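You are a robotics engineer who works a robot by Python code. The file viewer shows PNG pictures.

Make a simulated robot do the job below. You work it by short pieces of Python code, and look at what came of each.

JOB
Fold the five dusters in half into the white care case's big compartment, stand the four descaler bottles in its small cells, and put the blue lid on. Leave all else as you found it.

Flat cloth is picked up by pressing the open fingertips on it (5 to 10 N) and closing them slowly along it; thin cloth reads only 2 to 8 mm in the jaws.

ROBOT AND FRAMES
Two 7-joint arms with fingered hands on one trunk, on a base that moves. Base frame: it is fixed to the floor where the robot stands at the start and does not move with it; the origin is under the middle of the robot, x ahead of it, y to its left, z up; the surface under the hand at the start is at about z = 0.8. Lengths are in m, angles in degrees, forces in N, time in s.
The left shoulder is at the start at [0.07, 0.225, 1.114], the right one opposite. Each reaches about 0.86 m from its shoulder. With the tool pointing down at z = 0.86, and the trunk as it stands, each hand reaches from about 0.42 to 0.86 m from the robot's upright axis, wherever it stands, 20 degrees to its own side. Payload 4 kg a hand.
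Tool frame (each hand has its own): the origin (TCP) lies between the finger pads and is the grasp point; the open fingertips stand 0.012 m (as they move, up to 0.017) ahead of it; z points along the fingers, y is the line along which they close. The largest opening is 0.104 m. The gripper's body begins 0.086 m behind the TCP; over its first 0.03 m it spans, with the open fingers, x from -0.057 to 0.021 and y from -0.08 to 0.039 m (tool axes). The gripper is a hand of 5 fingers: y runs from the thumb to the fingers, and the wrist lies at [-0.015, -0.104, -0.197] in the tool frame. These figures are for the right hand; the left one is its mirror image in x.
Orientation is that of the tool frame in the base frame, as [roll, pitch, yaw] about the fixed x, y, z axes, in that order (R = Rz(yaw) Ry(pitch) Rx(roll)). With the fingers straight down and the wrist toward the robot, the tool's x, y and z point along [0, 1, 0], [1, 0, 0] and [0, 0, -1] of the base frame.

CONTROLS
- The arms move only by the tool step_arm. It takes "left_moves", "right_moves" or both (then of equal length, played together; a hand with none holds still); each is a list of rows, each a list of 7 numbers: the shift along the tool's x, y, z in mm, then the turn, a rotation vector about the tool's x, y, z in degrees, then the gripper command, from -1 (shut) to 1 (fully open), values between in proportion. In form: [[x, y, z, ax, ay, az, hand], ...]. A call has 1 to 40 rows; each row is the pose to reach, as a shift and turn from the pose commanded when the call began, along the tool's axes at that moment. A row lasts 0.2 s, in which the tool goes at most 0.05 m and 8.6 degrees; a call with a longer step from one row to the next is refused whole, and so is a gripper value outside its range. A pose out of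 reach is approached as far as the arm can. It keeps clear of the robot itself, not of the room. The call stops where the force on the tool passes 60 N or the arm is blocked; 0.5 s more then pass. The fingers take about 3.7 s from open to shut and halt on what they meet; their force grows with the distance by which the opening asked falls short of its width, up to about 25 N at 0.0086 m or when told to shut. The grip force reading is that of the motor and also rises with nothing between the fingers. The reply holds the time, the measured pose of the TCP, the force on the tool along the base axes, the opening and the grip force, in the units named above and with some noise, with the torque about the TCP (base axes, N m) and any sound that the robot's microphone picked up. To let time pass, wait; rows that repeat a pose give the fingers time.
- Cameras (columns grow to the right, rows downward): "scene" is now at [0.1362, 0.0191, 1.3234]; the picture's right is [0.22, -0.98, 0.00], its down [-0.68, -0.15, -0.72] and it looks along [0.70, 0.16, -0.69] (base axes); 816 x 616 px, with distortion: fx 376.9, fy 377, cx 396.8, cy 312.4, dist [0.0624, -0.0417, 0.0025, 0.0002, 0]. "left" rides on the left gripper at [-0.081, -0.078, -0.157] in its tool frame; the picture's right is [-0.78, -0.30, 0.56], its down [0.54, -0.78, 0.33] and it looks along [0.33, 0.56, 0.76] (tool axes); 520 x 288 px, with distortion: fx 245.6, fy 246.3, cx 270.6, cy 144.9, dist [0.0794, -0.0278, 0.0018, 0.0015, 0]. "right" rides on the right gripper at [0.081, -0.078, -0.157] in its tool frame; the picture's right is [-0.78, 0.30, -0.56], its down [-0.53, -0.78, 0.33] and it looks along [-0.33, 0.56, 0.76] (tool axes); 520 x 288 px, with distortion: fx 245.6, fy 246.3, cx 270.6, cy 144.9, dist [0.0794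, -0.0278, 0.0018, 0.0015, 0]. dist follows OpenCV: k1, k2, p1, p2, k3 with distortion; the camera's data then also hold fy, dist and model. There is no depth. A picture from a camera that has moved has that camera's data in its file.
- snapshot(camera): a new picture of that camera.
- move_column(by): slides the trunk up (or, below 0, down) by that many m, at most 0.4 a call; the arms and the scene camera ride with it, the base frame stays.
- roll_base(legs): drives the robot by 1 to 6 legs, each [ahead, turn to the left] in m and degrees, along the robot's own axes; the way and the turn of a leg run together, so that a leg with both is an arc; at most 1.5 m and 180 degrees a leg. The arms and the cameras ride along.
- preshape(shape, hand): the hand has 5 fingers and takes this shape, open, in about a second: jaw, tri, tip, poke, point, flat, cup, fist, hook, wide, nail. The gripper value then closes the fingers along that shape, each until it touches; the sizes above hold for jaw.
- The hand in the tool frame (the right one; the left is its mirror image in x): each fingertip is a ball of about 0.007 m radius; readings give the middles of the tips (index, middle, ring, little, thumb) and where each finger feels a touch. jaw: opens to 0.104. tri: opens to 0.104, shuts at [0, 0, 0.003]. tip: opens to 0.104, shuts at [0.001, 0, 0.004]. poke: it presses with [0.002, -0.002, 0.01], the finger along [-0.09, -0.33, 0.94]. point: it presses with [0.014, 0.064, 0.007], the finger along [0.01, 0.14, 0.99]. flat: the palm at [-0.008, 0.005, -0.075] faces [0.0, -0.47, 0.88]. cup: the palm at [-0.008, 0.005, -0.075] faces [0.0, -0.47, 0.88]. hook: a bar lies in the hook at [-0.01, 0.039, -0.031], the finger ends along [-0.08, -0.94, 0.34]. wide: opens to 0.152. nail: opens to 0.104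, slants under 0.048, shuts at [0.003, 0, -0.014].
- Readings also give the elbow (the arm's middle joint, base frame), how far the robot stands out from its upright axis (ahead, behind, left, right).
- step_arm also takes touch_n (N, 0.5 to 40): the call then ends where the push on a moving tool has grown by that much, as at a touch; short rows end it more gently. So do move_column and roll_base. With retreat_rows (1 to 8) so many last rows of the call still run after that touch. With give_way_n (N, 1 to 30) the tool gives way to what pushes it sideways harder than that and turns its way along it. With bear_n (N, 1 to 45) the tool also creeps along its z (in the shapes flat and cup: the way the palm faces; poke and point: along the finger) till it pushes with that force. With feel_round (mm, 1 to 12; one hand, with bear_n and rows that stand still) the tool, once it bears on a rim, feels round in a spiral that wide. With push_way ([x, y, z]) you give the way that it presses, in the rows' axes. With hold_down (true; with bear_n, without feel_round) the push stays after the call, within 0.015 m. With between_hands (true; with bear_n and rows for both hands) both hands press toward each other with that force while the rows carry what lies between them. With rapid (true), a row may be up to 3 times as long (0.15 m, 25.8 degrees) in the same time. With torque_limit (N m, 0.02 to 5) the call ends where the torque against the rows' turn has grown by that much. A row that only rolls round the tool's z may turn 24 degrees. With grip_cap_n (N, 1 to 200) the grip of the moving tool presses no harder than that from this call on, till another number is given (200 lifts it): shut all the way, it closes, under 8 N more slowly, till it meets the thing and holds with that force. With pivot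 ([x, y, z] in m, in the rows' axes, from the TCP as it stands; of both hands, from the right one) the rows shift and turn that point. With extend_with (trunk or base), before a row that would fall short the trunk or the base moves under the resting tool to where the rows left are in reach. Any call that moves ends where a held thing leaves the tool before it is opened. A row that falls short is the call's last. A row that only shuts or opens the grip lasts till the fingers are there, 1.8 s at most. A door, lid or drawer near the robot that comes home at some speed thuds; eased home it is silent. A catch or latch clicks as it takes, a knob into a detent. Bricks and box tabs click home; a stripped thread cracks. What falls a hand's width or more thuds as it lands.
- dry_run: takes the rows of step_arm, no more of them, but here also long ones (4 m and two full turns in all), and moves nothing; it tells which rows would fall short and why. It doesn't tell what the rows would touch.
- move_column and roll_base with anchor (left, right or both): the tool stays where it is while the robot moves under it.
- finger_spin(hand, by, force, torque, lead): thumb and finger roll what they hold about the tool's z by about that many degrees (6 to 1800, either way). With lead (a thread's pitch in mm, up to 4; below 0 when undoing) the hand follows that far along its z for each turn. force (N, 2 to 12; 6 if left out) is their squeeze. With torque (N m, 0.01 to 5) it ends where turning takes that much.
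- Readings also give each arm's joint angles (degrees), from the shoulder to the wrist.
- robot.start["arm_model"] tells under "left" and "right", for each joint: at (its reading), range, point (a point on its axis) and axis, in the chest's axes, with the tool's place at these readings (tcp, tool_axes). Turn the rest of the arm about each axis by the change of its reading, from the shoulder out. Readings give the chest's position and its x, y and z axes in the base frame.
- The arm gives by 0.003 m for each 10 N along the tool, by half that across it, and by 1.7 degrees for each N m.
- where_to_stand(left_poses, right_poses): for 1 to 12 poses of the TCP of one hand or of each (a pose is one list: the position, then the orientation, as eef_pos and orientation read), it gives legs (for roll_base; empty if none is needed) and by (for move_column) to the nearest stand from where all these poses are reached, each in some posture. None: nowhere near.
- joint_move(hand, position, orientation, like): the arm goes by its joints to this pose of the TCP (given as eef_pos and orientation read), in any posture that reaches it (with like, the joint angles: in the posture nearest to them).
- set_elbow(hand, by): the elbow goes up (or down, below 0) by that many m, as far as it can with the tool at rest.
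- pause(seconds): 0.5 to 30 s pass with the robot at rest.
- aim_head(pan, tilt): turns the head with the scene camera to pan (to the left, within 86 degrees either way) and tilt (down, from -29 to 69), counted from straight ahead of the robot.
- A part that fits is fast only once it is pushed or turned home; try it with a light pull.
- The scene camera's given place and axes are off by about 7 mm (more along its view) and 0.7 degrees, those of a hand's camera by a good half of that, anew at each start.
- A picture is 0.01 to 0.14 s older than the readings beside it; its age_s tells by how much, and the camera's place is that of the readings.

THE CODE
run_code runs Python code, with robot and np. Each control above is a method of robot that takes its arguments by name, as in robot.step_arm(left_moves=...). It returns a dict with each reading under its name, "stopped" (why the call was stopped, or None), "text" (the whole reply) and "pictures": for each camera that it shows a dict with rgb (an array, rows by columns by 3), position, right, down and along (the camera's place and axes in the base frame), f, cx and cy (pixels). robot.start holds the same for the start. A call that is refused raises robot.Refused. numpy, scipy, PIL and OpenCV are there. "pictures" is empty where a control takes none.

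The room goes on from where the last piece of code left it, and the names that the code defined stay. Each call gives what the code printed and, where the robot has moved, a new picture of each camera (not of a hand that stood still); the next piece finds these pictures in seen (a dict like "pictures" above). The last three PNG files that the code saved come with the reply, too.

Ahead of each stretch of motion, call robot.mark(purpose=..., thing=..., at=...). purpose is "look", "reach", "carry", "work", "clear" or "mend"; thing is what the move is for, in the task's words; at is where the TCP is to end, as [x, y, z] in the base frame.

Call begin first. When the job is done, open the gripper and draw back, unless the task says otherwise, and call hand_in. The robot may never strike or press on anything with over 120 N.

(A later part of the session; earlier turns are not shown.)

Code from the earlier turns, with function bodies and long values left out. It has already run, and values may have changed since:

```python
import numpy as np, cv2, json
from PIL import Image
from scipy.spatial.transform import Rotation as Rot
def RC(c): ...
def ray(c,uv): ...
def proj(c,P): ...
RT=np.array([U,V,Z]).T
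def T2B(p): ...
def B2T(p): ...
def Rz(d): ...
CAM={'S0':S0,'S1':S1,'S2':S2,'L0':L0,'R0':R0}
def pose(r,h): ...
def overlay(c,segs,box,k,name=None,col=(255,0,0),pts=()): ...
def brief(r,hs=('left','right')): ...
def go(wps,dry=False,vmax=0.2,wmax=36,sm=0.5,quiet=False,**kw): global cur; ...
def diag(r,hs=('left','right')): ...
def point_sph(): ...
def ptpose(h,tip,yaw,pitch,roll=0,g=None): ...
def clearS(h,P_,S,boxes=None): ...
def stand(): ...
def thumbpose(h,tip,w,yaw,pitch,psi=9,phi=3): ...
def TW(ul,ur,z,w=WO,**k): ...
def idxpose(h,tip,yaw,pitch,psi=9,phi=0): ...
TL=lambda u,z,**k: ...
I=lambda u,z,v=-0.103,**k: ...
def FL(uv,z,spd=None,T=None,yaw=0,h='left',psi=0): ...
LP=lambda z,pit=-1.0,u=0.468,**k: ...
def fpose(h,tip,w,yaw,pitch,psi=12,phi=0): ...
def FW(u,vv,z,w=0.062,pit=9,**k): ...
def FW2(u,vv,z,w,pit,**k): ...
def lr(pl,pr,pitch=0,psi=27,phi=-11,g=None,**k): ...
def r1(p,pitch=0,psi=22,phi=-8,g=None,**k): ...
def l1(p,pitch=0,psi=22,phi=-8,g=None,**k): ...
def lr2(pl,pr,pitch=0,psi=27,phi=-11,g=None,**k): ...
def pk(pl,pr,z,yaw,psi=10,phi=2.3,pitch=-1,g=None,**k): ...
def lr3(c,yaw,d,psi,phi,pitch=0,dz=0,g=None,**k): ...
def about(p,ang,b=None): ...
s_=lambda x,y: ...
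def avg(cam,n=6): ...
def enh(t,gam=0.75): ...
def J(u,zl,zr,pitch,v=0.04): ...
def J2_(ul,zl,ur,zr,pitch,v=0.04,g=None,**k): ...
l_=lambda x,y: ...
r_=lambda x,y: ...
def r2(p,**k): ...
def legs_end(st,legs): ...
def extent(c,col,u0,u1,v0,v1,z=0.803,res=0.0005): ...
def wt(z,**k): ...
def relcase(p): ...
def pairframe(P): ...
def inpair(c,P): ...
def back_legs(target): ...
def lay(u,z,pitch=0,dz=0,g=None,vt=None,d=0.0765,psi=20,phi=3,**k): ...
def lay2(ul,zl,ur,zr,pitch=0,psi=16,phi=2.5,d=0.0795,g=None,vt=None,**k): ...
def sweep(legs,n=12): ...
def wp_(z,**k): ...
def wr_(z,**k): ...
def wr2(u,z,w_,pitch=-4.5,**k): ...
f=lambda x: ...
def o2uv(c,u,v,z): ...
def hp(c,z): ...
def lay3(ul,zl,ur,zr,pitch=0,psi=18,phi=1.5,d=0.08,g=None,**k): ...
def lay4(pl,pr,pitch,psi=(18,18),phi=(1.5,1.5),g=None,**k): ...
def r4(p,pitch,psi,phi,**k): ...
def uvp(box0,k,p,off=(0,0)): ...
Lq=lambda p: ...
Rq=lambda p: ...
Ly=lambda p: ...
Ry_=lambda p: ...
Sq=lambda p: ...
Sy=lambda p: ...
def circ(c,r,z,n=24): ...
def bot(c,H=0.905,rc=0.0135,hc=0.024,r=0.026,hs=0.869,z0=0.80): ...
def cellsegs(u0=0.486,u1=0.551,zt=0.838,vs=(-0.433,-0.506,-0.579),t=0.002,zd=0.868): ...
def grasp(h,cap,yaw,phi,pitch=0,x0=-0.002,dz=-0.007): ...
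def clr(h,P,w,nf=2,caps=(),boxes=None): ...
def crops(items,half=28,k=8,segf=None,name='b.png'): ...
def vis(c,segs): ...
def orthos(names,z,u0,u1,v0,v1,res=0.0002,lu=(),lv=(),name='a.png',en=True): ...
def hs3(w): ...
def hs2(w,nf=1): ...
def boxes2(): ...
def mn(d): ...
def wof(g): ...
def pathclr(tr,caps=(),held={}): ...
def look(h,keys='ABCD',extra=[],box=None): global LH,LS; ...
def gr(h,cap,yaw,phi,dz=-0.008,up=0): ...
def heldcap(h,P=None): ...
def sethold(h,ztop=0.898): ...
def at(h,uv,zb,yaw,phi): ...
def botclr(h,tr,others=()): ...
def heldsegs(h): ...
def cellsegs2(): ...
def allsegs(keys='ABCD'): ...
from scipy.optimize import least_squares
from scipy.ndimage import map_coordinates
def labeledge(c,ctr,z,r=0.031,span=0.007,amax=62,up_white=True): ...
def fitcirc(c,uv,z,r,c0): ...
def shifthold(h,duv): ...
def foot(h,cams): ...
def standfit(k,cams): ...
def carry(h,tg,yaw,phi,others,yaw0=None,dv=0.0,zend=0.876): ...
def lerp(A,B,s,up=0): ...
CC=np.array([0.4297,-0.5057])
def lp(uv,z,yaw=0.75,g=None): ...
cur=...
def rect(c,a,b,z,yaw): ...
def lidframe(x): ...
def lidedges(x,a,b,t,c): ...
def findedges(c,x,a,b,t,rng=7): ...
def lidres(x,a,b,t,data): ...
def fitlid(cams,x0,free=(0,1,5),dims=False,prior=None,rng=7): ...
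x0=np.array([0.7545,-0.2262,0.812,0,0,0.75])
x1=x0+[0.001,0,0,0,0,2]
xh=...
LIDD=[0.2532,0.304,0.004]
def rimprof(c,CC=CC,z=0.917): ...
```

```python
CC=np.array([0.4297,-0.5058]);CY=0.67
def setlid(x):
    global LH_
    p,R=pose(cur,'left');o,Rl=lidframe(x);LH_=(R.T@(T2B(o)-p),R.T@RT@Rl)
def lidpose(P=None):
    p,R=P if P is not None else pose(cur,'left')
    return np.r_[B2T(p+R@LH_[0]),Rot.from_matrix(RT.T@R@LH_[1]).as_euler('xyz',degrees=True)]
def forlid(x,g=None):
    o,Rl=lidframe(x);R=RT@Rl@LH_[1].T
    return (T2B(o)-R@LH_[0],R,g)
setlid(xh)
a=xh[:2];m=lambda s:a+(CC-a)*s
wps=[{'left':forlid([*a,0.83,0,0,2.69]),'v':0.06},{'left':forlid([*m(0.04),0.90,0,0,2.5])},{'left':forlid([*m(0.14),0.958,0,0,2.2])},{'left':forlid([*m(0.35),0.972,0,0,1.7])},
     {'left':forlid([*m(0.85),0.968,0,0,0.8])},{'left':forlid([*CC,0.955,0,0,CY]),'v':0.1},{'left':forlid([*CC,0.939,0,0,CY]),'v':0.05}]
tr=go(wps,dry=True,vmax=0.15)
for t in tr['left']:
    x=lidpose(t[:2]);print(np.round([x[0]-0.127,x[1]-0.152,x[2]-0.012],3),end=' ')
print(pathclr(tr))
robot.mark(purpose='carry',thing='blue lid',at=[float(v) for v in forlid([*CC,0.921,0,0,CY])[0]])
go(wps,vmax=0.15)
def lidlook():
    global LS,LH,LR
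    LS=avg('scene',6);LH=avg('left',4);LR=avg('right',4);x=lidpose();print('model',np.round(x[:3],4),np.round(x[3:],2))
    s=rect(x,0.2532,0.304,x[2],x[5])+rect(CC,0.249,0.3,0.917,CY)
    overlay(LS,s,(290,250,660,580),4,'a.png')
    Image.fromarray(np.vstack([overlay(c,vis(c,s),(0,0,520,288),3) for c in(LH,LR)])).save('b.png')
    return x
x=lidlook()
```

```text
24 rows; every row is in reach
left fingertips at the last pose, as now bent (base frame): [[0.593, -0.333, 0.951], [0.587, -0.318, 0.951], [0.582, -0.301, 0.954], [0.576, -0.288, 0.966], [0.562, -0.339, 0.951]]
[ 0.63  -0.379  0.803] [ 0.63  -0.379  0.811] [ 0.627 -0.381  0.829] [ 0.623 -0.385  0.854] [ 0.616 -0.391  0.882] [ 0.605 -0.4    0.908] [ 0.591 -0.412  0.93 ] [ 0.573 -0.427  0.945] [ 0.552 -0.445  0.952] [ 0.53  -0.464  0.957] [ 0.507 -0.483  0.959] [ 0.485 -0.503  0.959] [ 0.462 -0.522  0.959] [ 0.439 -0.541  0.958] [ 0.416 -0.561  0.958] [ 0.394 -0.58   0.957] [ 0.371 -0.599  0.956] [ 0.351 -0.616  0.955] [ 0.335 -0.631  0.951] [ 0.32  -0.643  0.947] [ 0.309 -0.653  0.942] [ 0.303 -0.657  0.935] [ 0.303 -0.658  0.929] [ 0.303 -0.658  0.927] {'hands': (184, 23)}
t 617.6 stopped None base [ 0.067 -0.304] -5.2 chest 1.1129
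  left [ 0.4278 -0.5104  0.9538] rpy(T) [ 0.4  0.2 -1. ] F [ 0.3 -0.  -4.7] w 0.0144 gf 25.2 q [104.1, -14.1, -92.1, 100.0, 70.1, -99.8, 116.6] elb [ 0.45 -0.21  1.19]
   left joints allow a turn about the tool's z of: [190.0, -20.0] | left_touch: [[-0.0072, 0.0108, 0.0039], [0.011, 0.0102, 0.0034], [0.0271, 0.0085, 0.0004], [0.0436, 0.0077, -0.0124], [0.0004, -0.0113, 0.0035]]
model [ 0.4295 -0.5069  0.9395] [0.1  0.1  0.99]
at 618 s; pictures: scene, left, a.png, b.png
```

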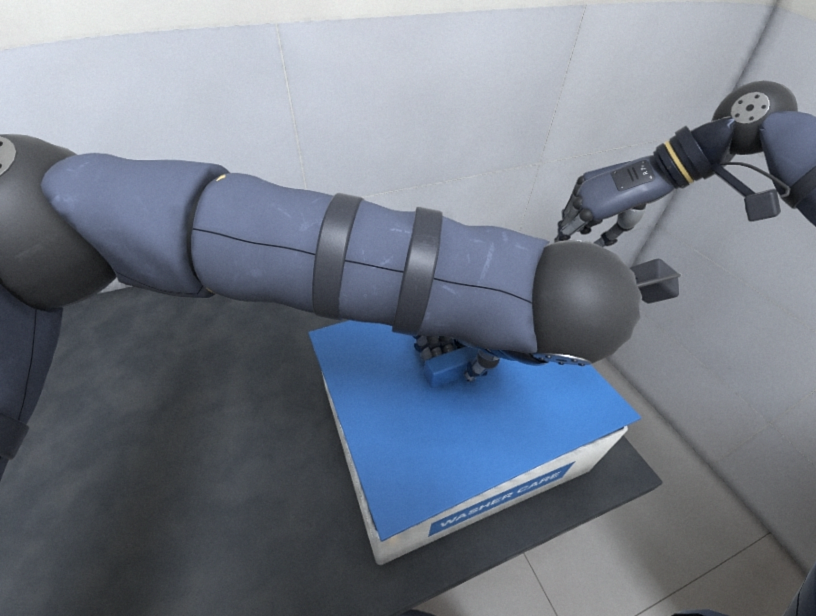

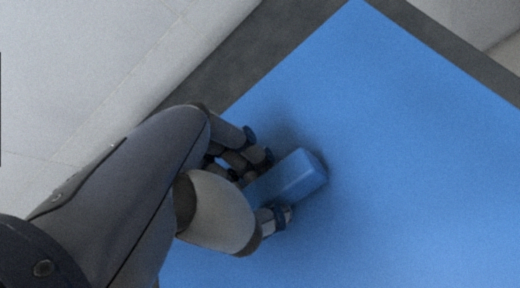

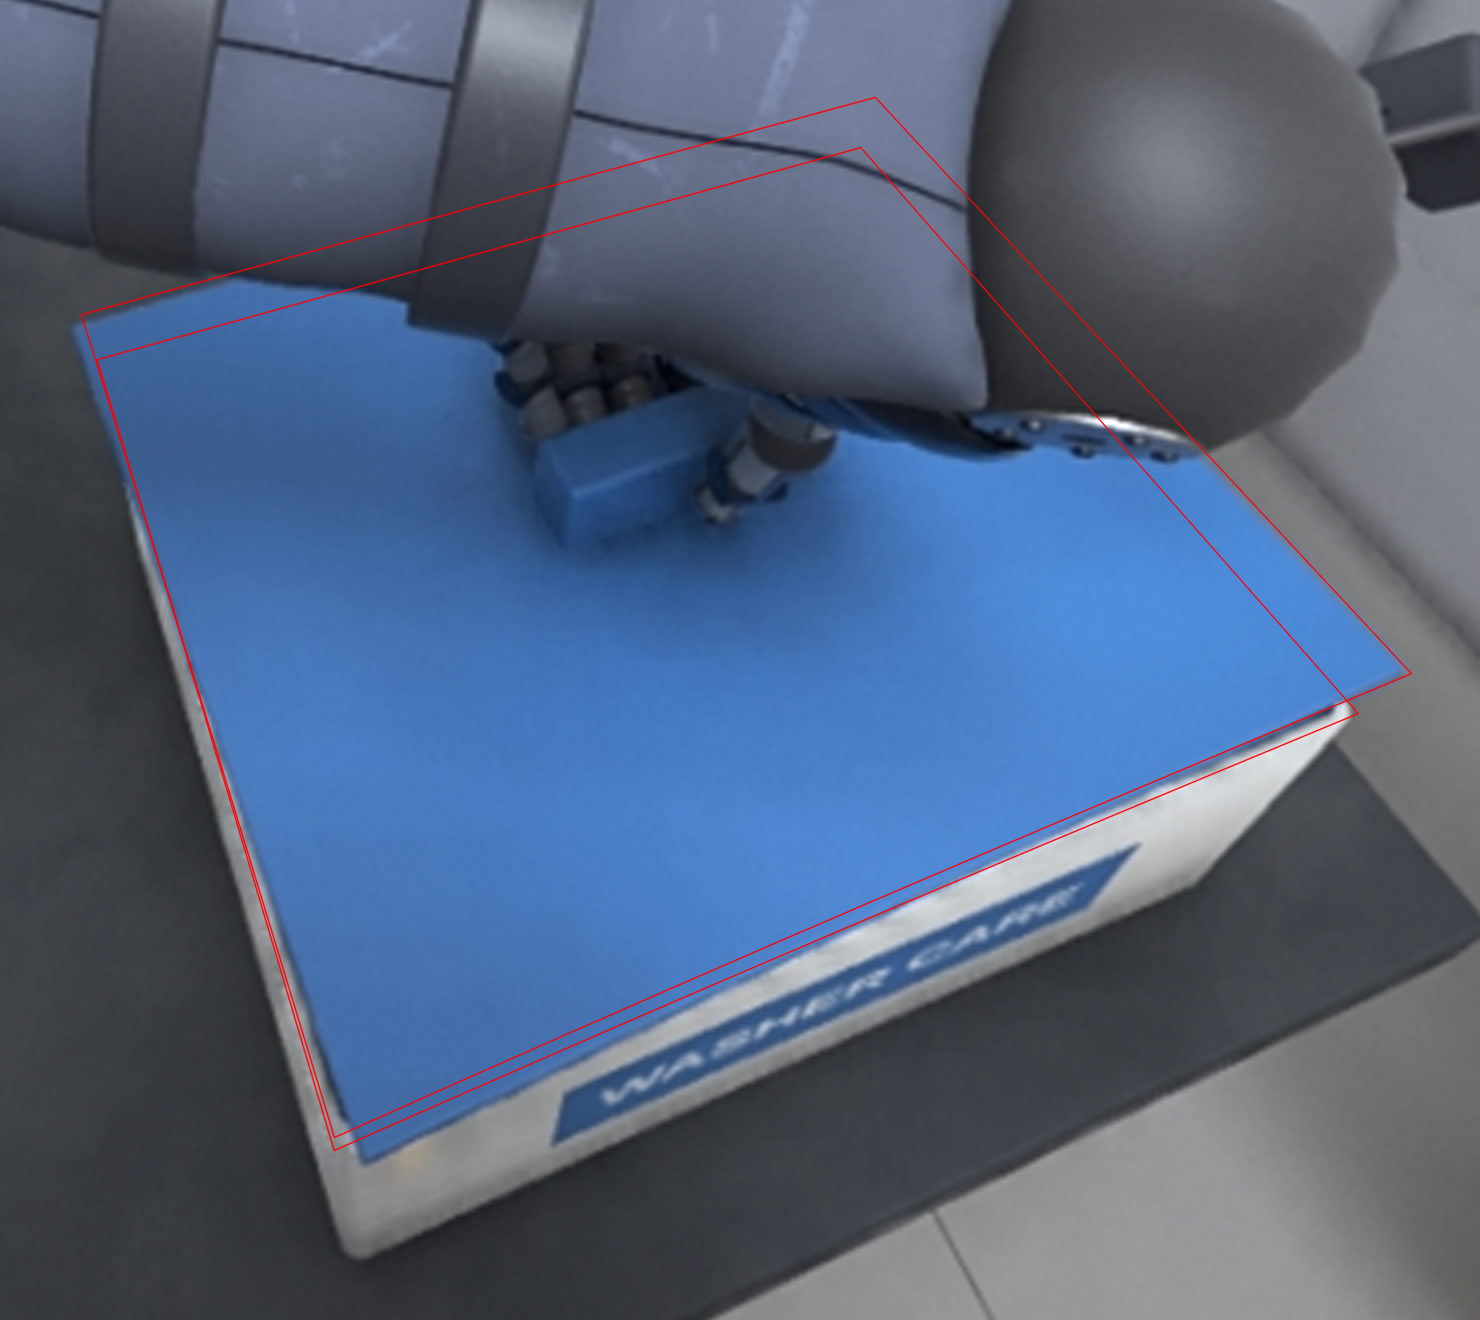

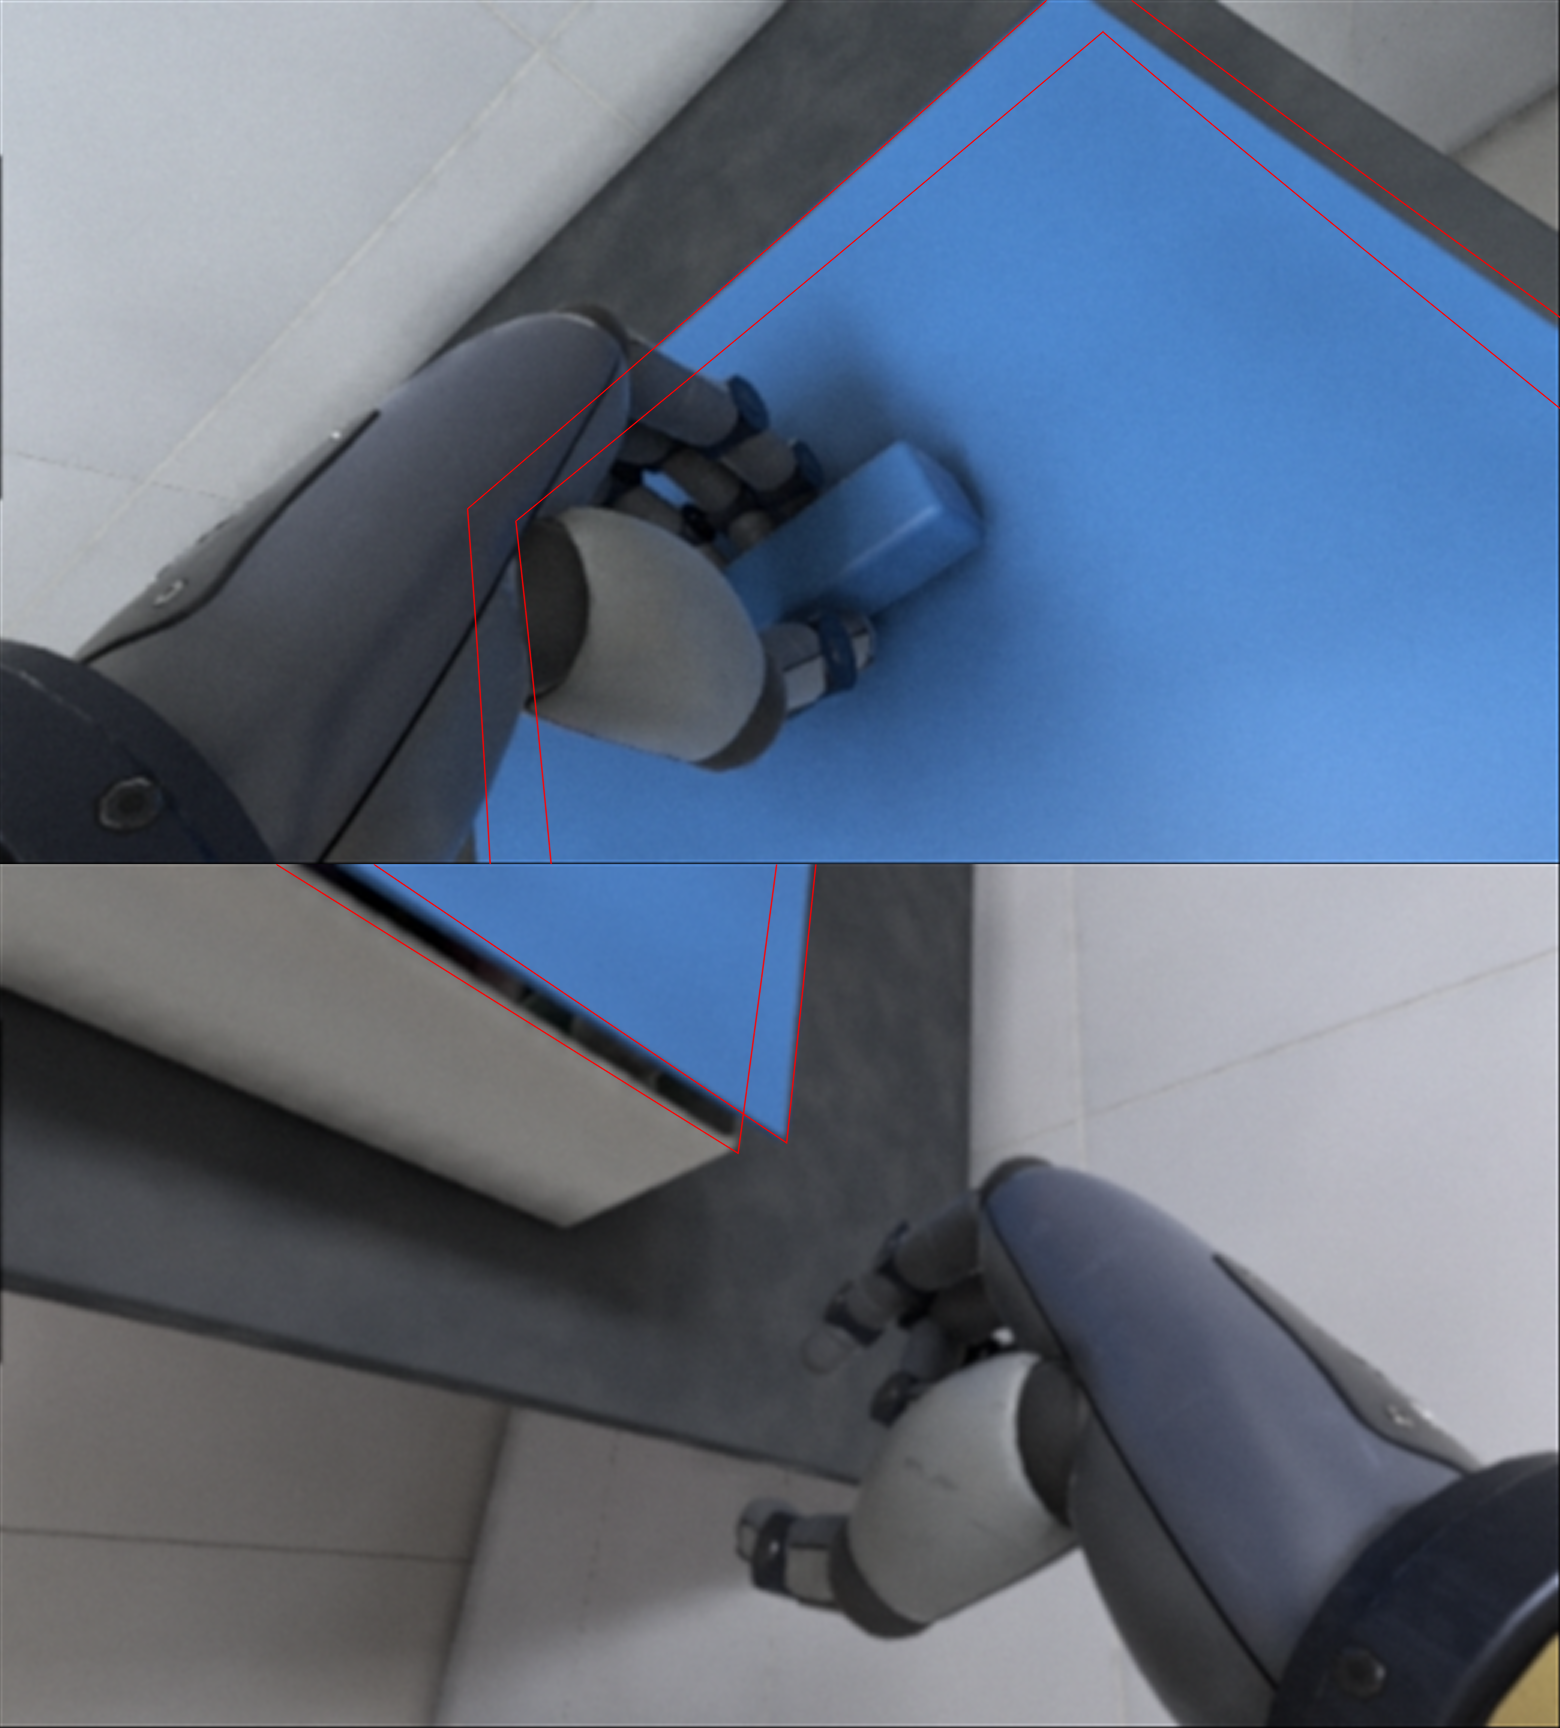

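```python
x0=x+[-0.002,0,-0.001,0,0,1.5]
print('S');xs=fitlid([LS],x0,free=range(6),rng=9)
print('S+R');xsr=fitlid([LS,LR],xs,free=range(6))
print('S+R+L');xa=fitlid([LS,LR,LH],xs,free=range(6))
def lidsegs(x):
    o,R=lidframe(x);P=[o+R@[sa*LIDD[0]/2,sb*LIDD[1]/2,0] for sa,sb in((1,1),(1,-1),(-1,-1),(-1,1))]
    Q=[o+R@[sa*0.01,sb*0.044,0.026] for sa,sb in((1,1),(1,-1),(-1,-1),(-1,1))]
    return [(P[i],P[(i+1)%4]) for i in range(4)]+[(Q[i],Q[(i+1)%4]) for i in range(4)]
s=lidsegs(xa);print(np.round([a for a,b in s[:4]],4))
overlay(LS,s,(290,250,660,580),4,'a.png')
Image.fromarray(np.vstack([overlay(c,vis(c,s),(0,0,520,288),3) for c in(LH,LR)])).save('b.png')
```

```text
S
  fit [ 0.4275 -0.507   0.9388] [ 1.46 -0.08  2.81] [0.2532 0.304  0.004 ] rms 0.25 [[10, 48, 48, 15]]
S+R
  fit [ 0.4267 -0.5066  0.9407] [1.35 0.25 2.79] [0.2532 0.304  0.004 ] rms 0.46 [[10, 48, 48, 15], [19, 0, 0, 25]]
S+R+L
  fit [ 0.4271 -0.5062  0.9403] [ 1.55 -0.23  2.94] [0.2532 0.304  0.004 ] rms 0.51 [[10, 48, 48, 15], [19, 0, 0, 26], [28, 0, 3, 26]]
[[ 0.5457 -0.348   0.9449]
 [ 0.5613 -0.6515  0.9367]
 [ 0.3085 -0.6644  0.9357]
 [ 0.2929 -0.3609  0.9439]]
at 618 s; pictures: a.png, b.png
```

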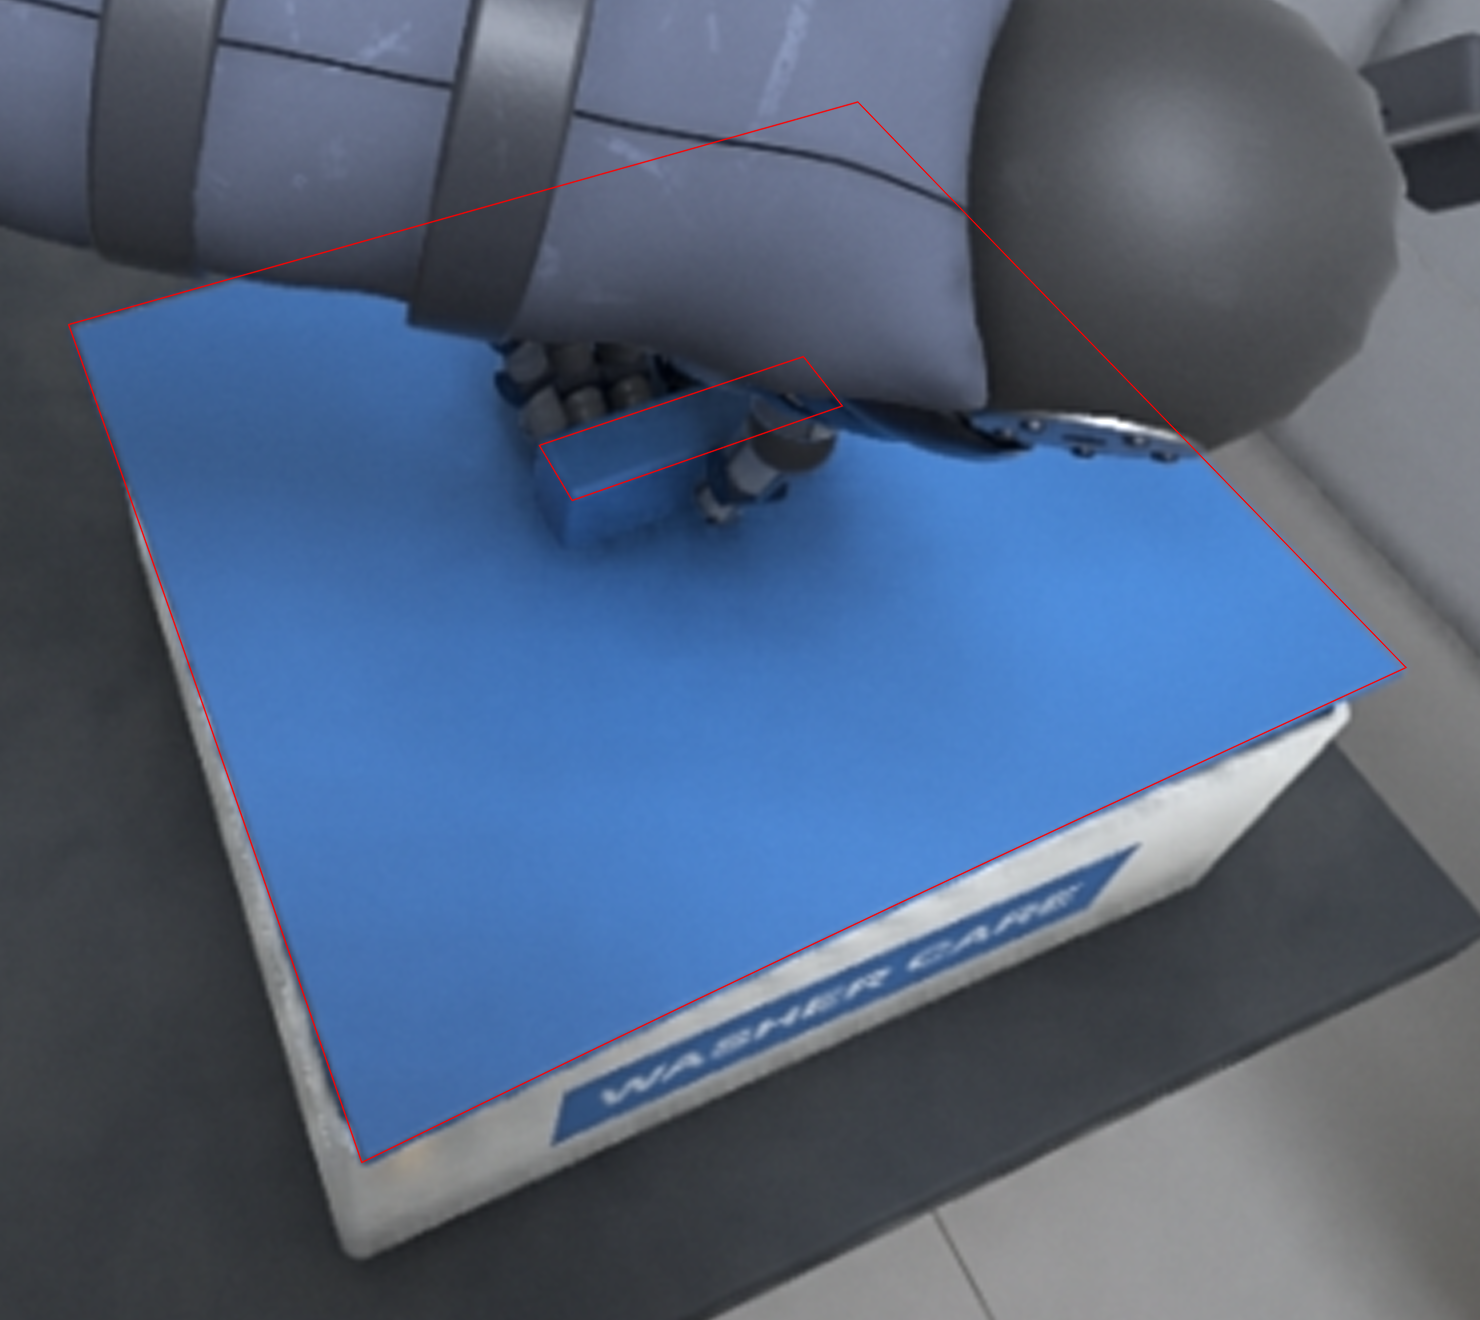

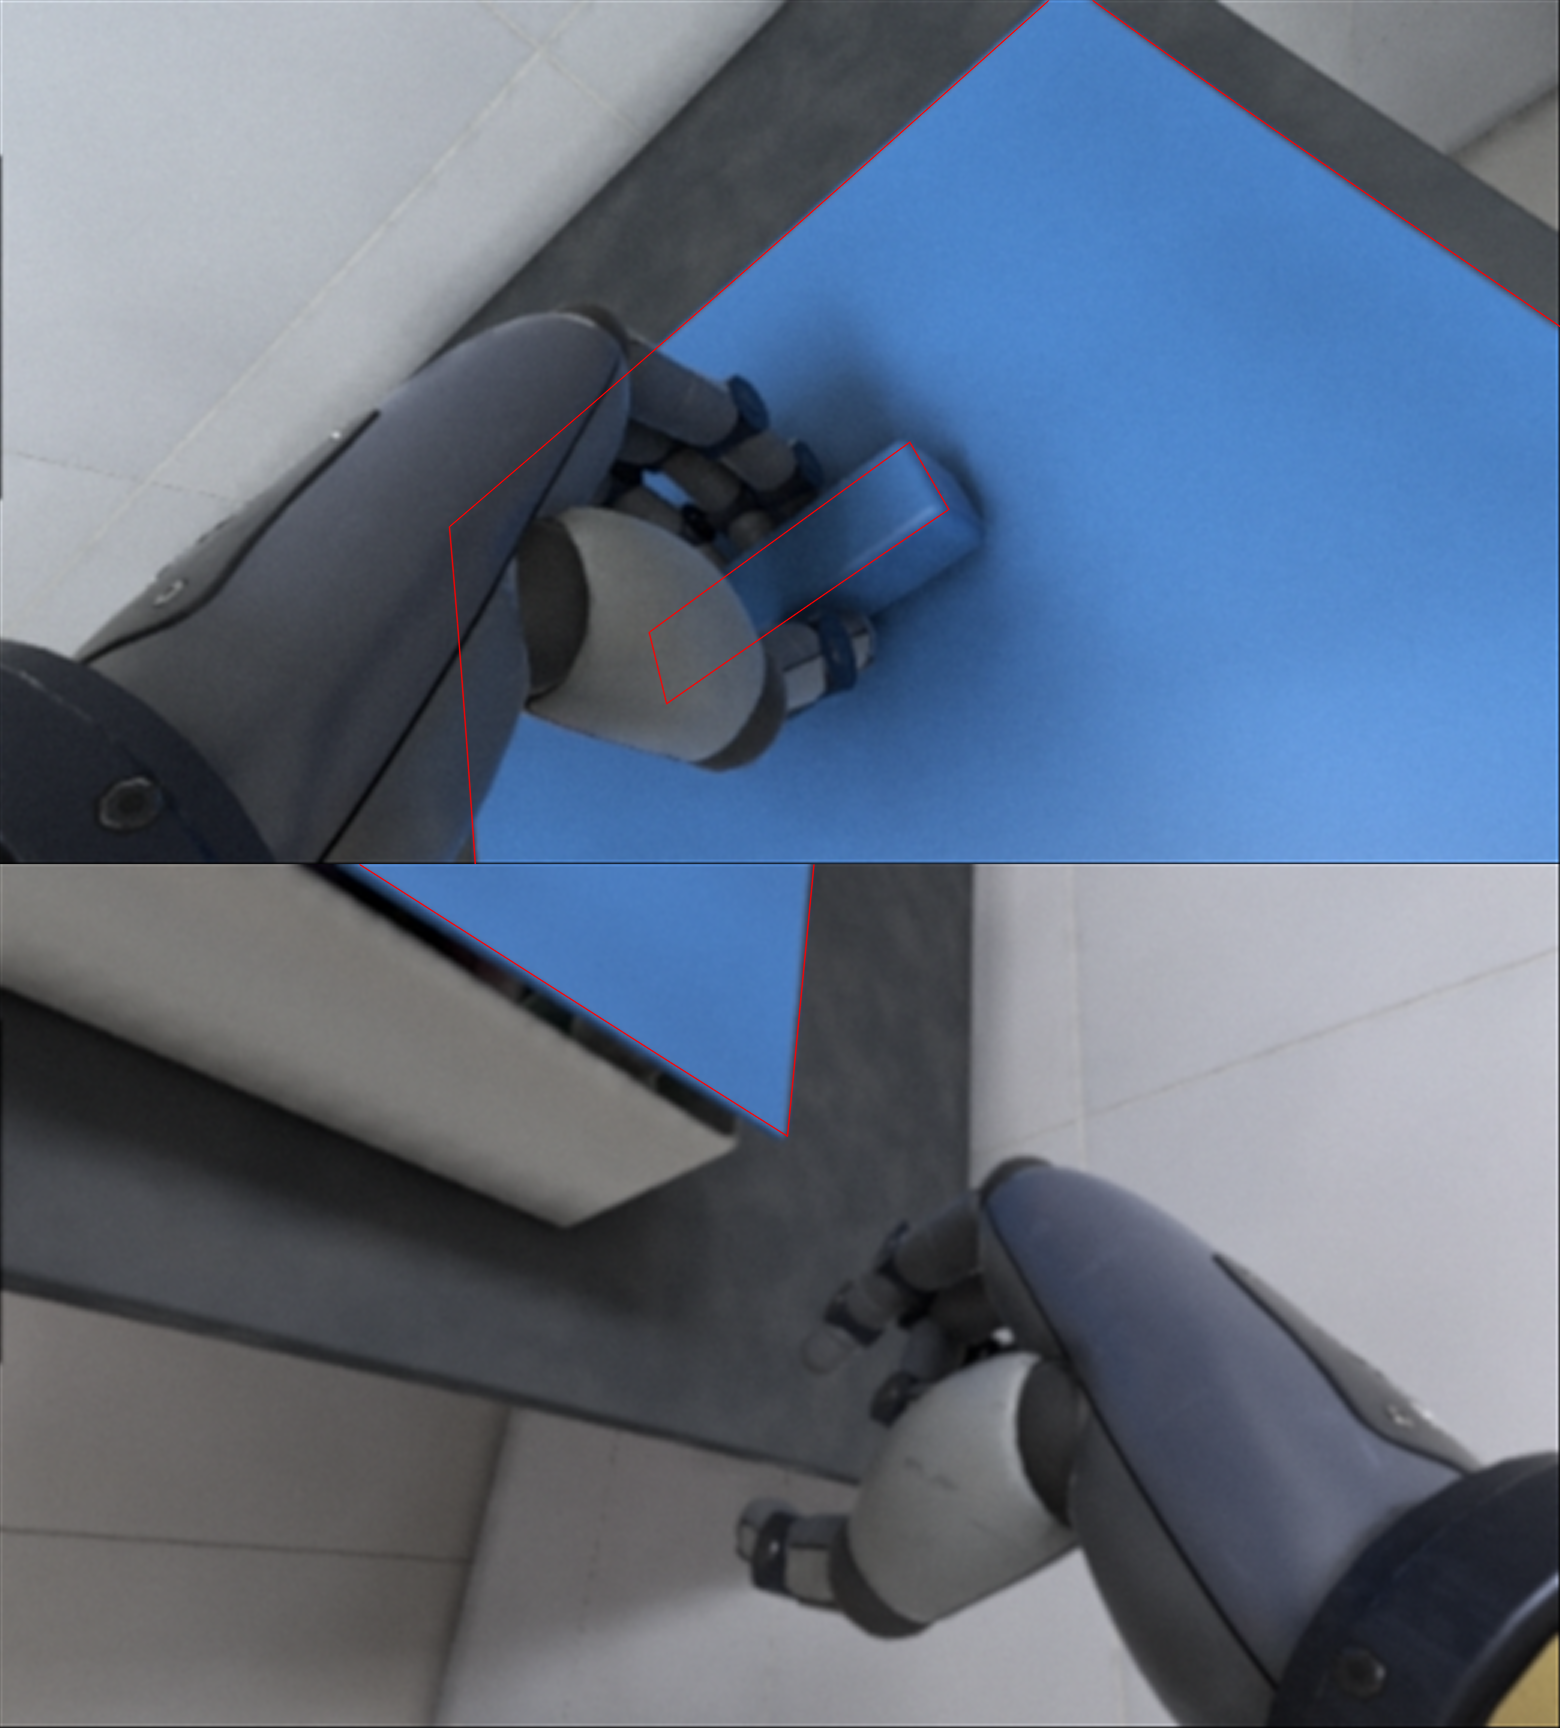

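```python
setlid(np.array([0.4274,-0.5068,0.9396,1.45,0,2.82]))
go([{'left':forlid([*CC,0.933,0,0,CY]),'T':0.8}],vmax=0.03)
x=lidlook()
print('S');xs=fitlid([LS],x,free=range(6))
print('S+R');xsr=fitlid([LS,LR],xs,free=range(6))
print('S+R+L');xa=fitlid([LS,LR,LH],xs,free=range(6))
rimprof(LR)
```

```text
t 619.1 stopped None base [ 0.067 -0.304] -5.2 chest 1.1129
  left [ 0.4302 -0.5083  0.9474] rpy(T) [-0.9 -0.1 -3.2] F [ 0.1 -0.4 -4.1] w 0.0144 gf 25.2 q [103.3, -12.4, -92.9, 102.4, 67.9, -97.6, 116.2] elb [ 0.46 -0.21  1.18]
   left joints allow a turn about the tool's z of: [190.0, -30.0] | left_touch: [[-0.0078, 0.0104, 0.0045], [0.0115, 0.0113, 0.0035], [0.0272, 0.0088, 0.0003], [0.0427, 0.0075, -0.012], [0.0001, -0.0116, 0.0024]]
model [ 0.43   -0.505   0.9331] [ 0.13 -0.21  0.62]
S
  fit [ 0.4302 -0.5059  0.9321] [-0.09 -0.3   0.74] [0.2532 0.304  0.004 ] rms 0.26 [[5, 48, 48, 15]]
S+R
  fit [ 0.4297 -0.5055  0.9334] [-0.41 -0.16  0.66] [0.2532 0.304  0.004 ] rms 0.43 [[5, 48, 48, 15], [21, 0, 0, 25]]
S+R+L
  fit [ 0.4295 -0.5048  0.9344] [ 0.45 -0.23  0.99] [0.2532 0.304  0.004 ] rms 0.58 [[5, 48, 48, 15], [20, 0, 0, 25], [28, 0, 1, 26]]
far | in -0.8(0) out 1.7(0) | - | -
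near | - | - | -
left | - | - | -
right | - | in -3.4(30) out -8.4(-23) | in -2.7(24) out -10.0(-18)
at 619 s; pictures: scene, left, a.png, b.png
```

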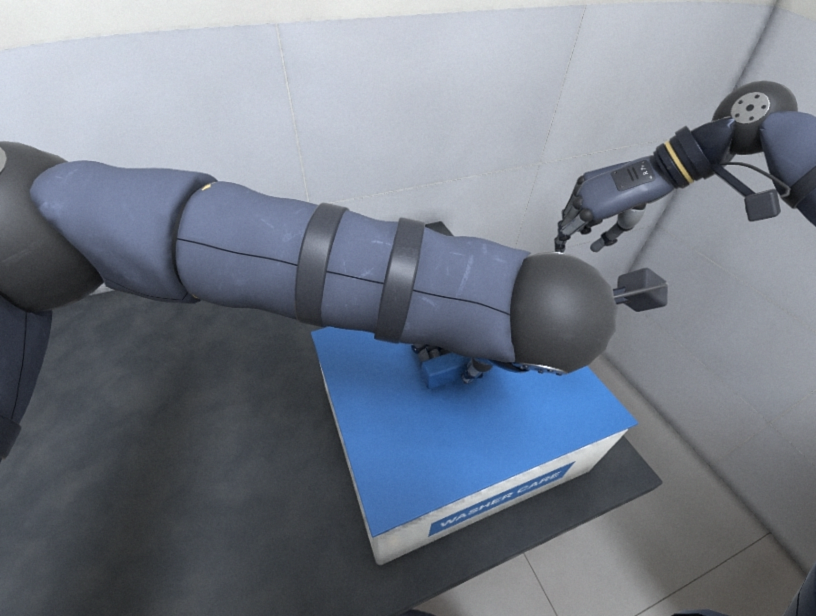

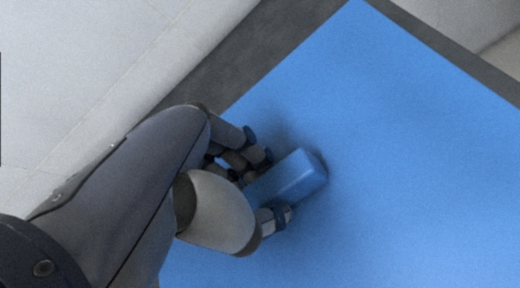

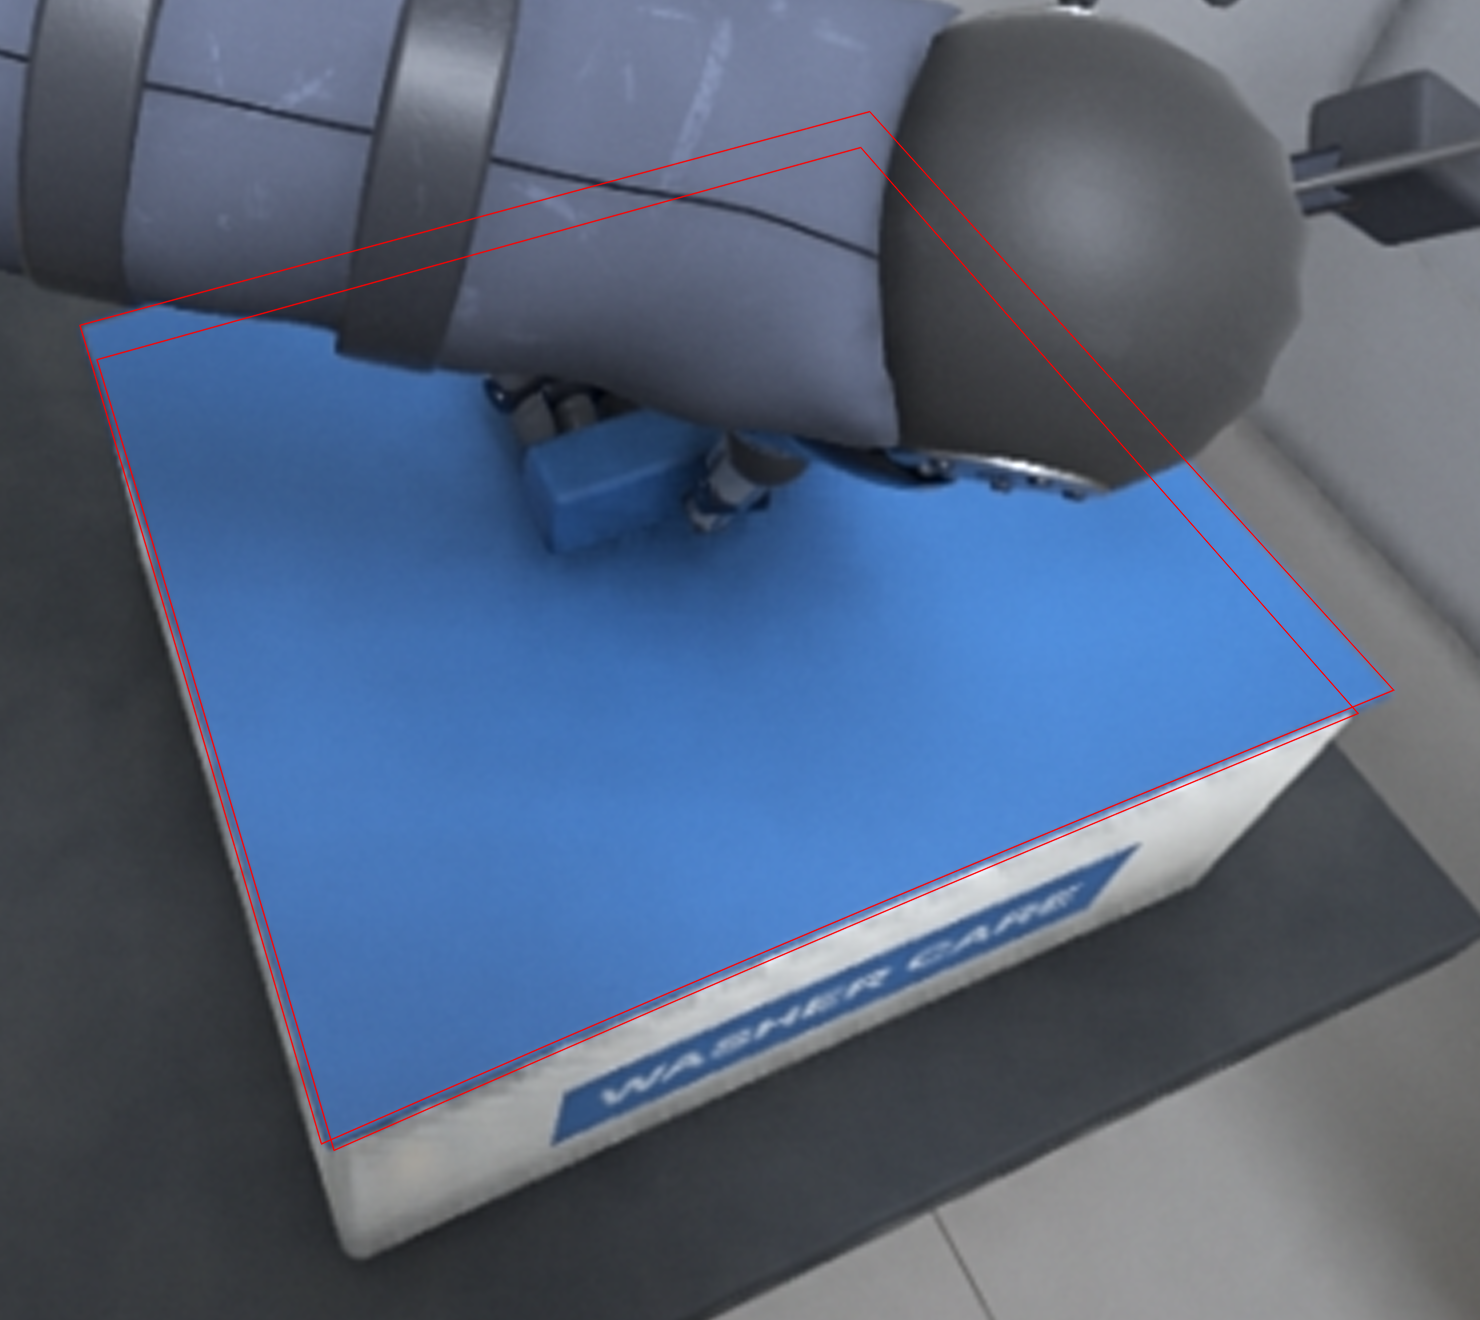

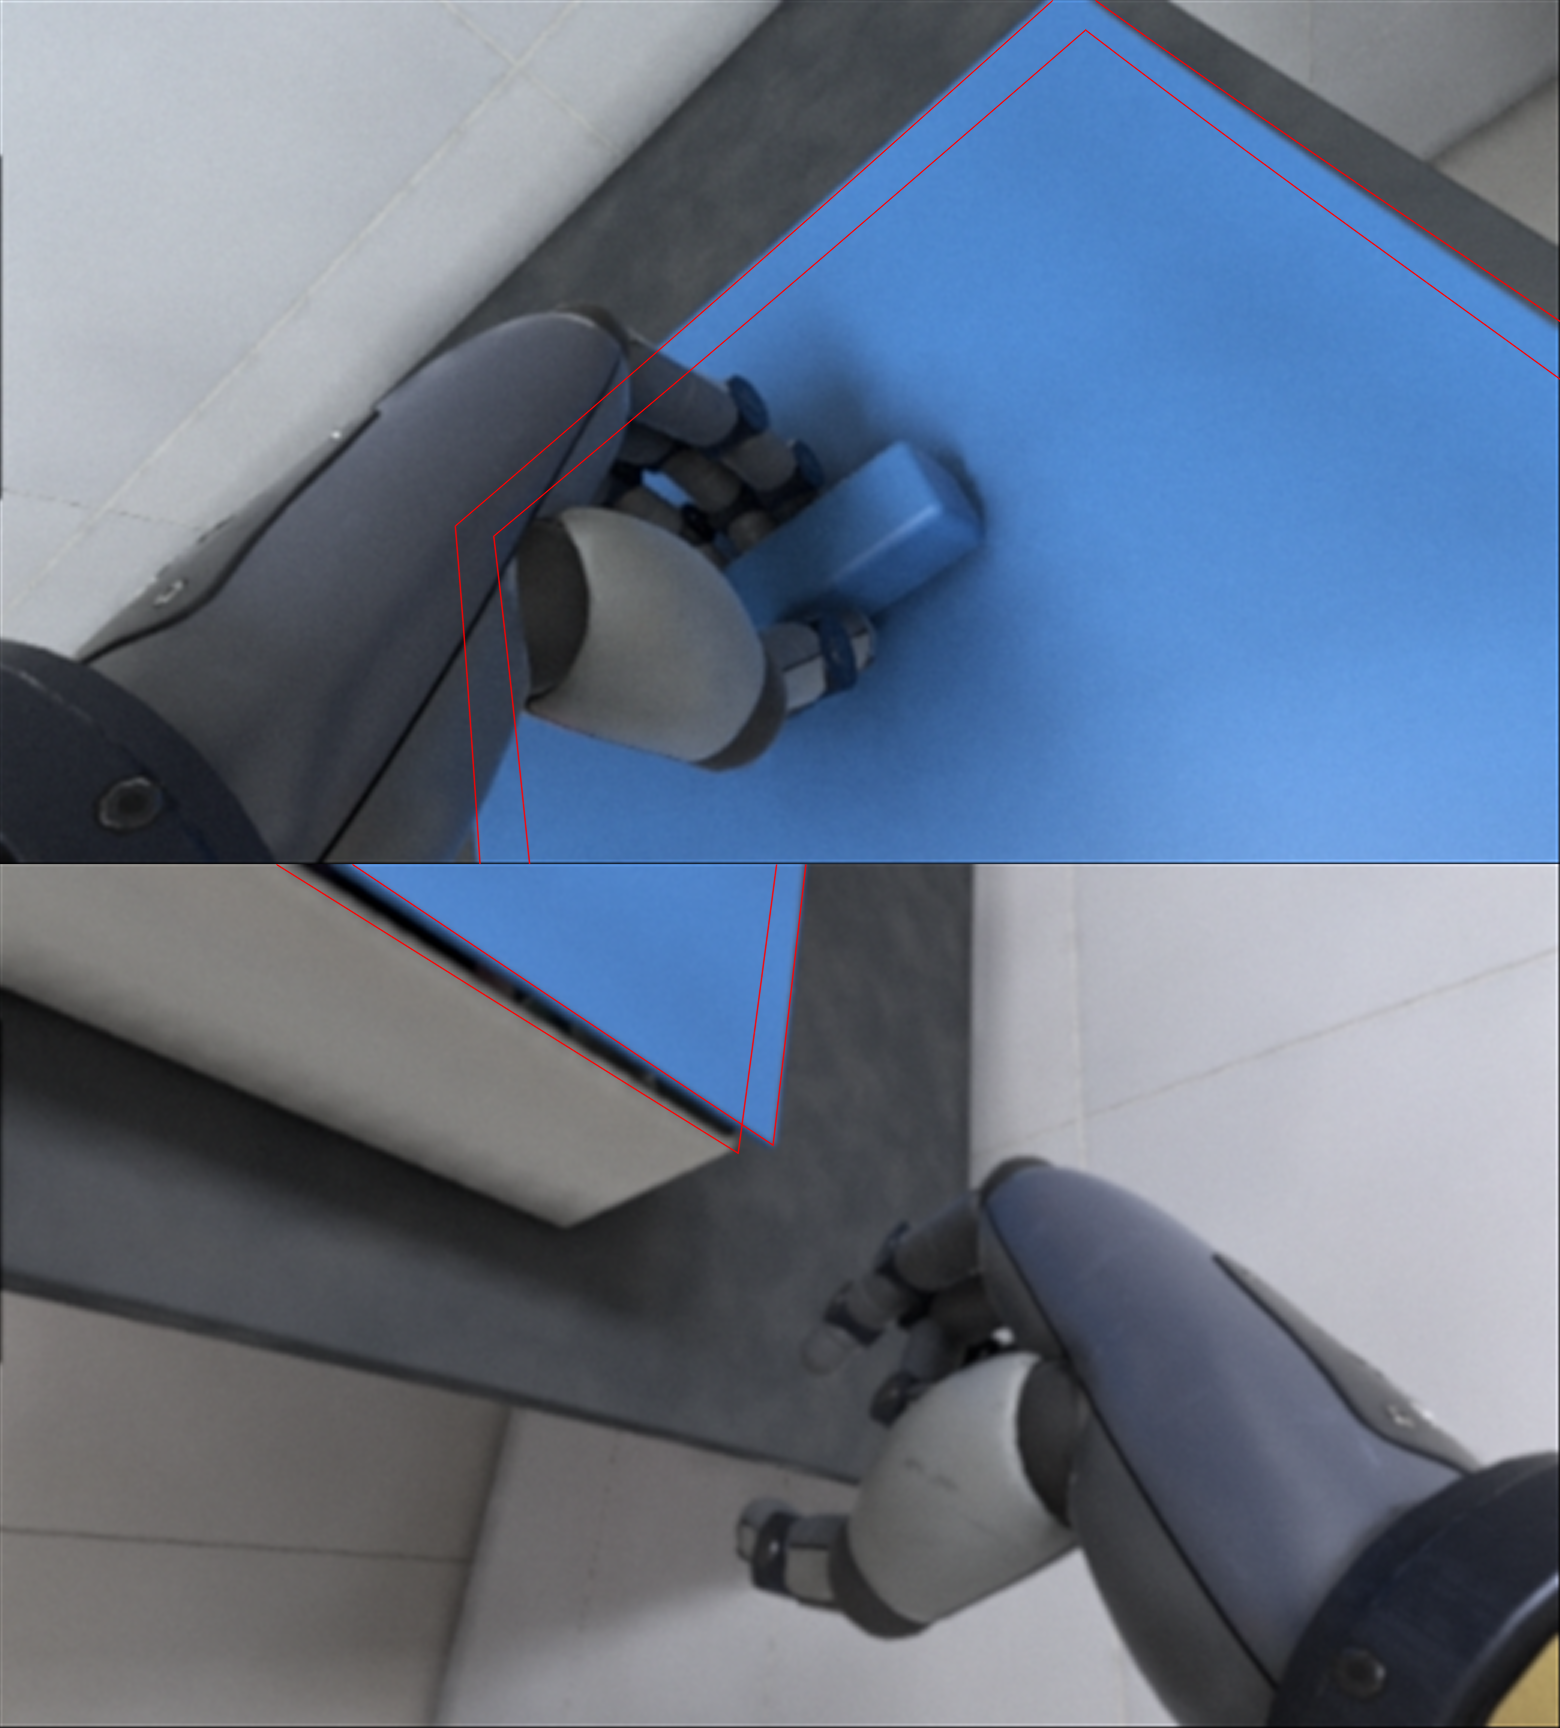

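```python
p0,R0=pose(cur,'left')
dn=R0.T@np.array([0,0,-1.0])
rows=[[*(dn*d),0,0,0,-1] for d in np.arange(2,20.1,2)]
robot.mark(purpose='work',thing='blue lid',at=[float(v) for v in p0-[0,0,0.012]])
cur=robot.step_arm(left_moves=[[float(v) for v in r] for r in rows],touch_n=10)
brief(cur,['left']);diag(cur,['left'])
x=lidlook()
print('S');xs=fitlid([LS],x,free=range(6))
print('S+R');xsr=fitlid([LS,LR],xs,free=range(6))
```

```text
t 621.5 stopped stopped in row 10 (left hand): the force on the tool changed by as much as was asked; the commanded pose now lies on the row's line, as far along as the tool got base [ 0.067 -0.304] -5.2 chest 1.1128
  left [ 0.4306 -0.5092  0.9366] rpy(T) [-0.9  0.  -3.2] F [ 1.7 -0.5 -2.1] w 0.0152 gf 24.9 q [102.1, -12.6, -94.0, 102.2, 66.8, -97.1, 116.7] elb [ 0.46 -0.21  1.18]
   left joints allow a turn about the tool's z of: [190.0, -30.0] | stopped in row 10 (left hand): the force on the tool changed by as much as was asked; the commanded pose now lies on the row's line, as far along as the tool got | left_touch: [[-0.006, 0.0116, 0.0037], [0.0102, 0.0102, 0.0031], [0.0274, 0.0088, 0.0003], [0.0417, 0.0082, -0.013], [-0.0001, -0.0117, 0.0027]]
   left z 0.9366 w 0.0152 gf 24.9 Ftool [-0.4  1.8  2.1] Mtool [ 0.28 -0.11 -0.05] tip z [0.9334 0.9333 0.9357 0.9493 0.9336] y [ 0.0149  0.0152  0.0137  0.0136 -0.0156] [[-0.006, 0.0116, 0.0037], [0.0102, 0.0102, 0.0031], [0.0274, 0.0088, 0.0003], [0.0417, 0.0082, -0.013], [-0.0001, -0.0117, 0.0027]]
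model [ 0.4304 -0.5059  0.9223] [ 0.14 -0.11  0.62]
S
  fit [ 0.4305 -0.5063  0.9188] [-0.28  0.81  0.14] [0.2532 0.304  0.004 ] rms 0.32 [[4, 48, 48, 15]]
S+R
  fit [ 0.4306 -0.5058  0.9195] [-1.5  -0.09 -0.11] [0.2532 0.304  0.004 ] rms 0.51 [[4, 48, 48, 15], [23, 0, 0, 27]]
at 622 s; pictures: scene, left, a.png, b.png
```

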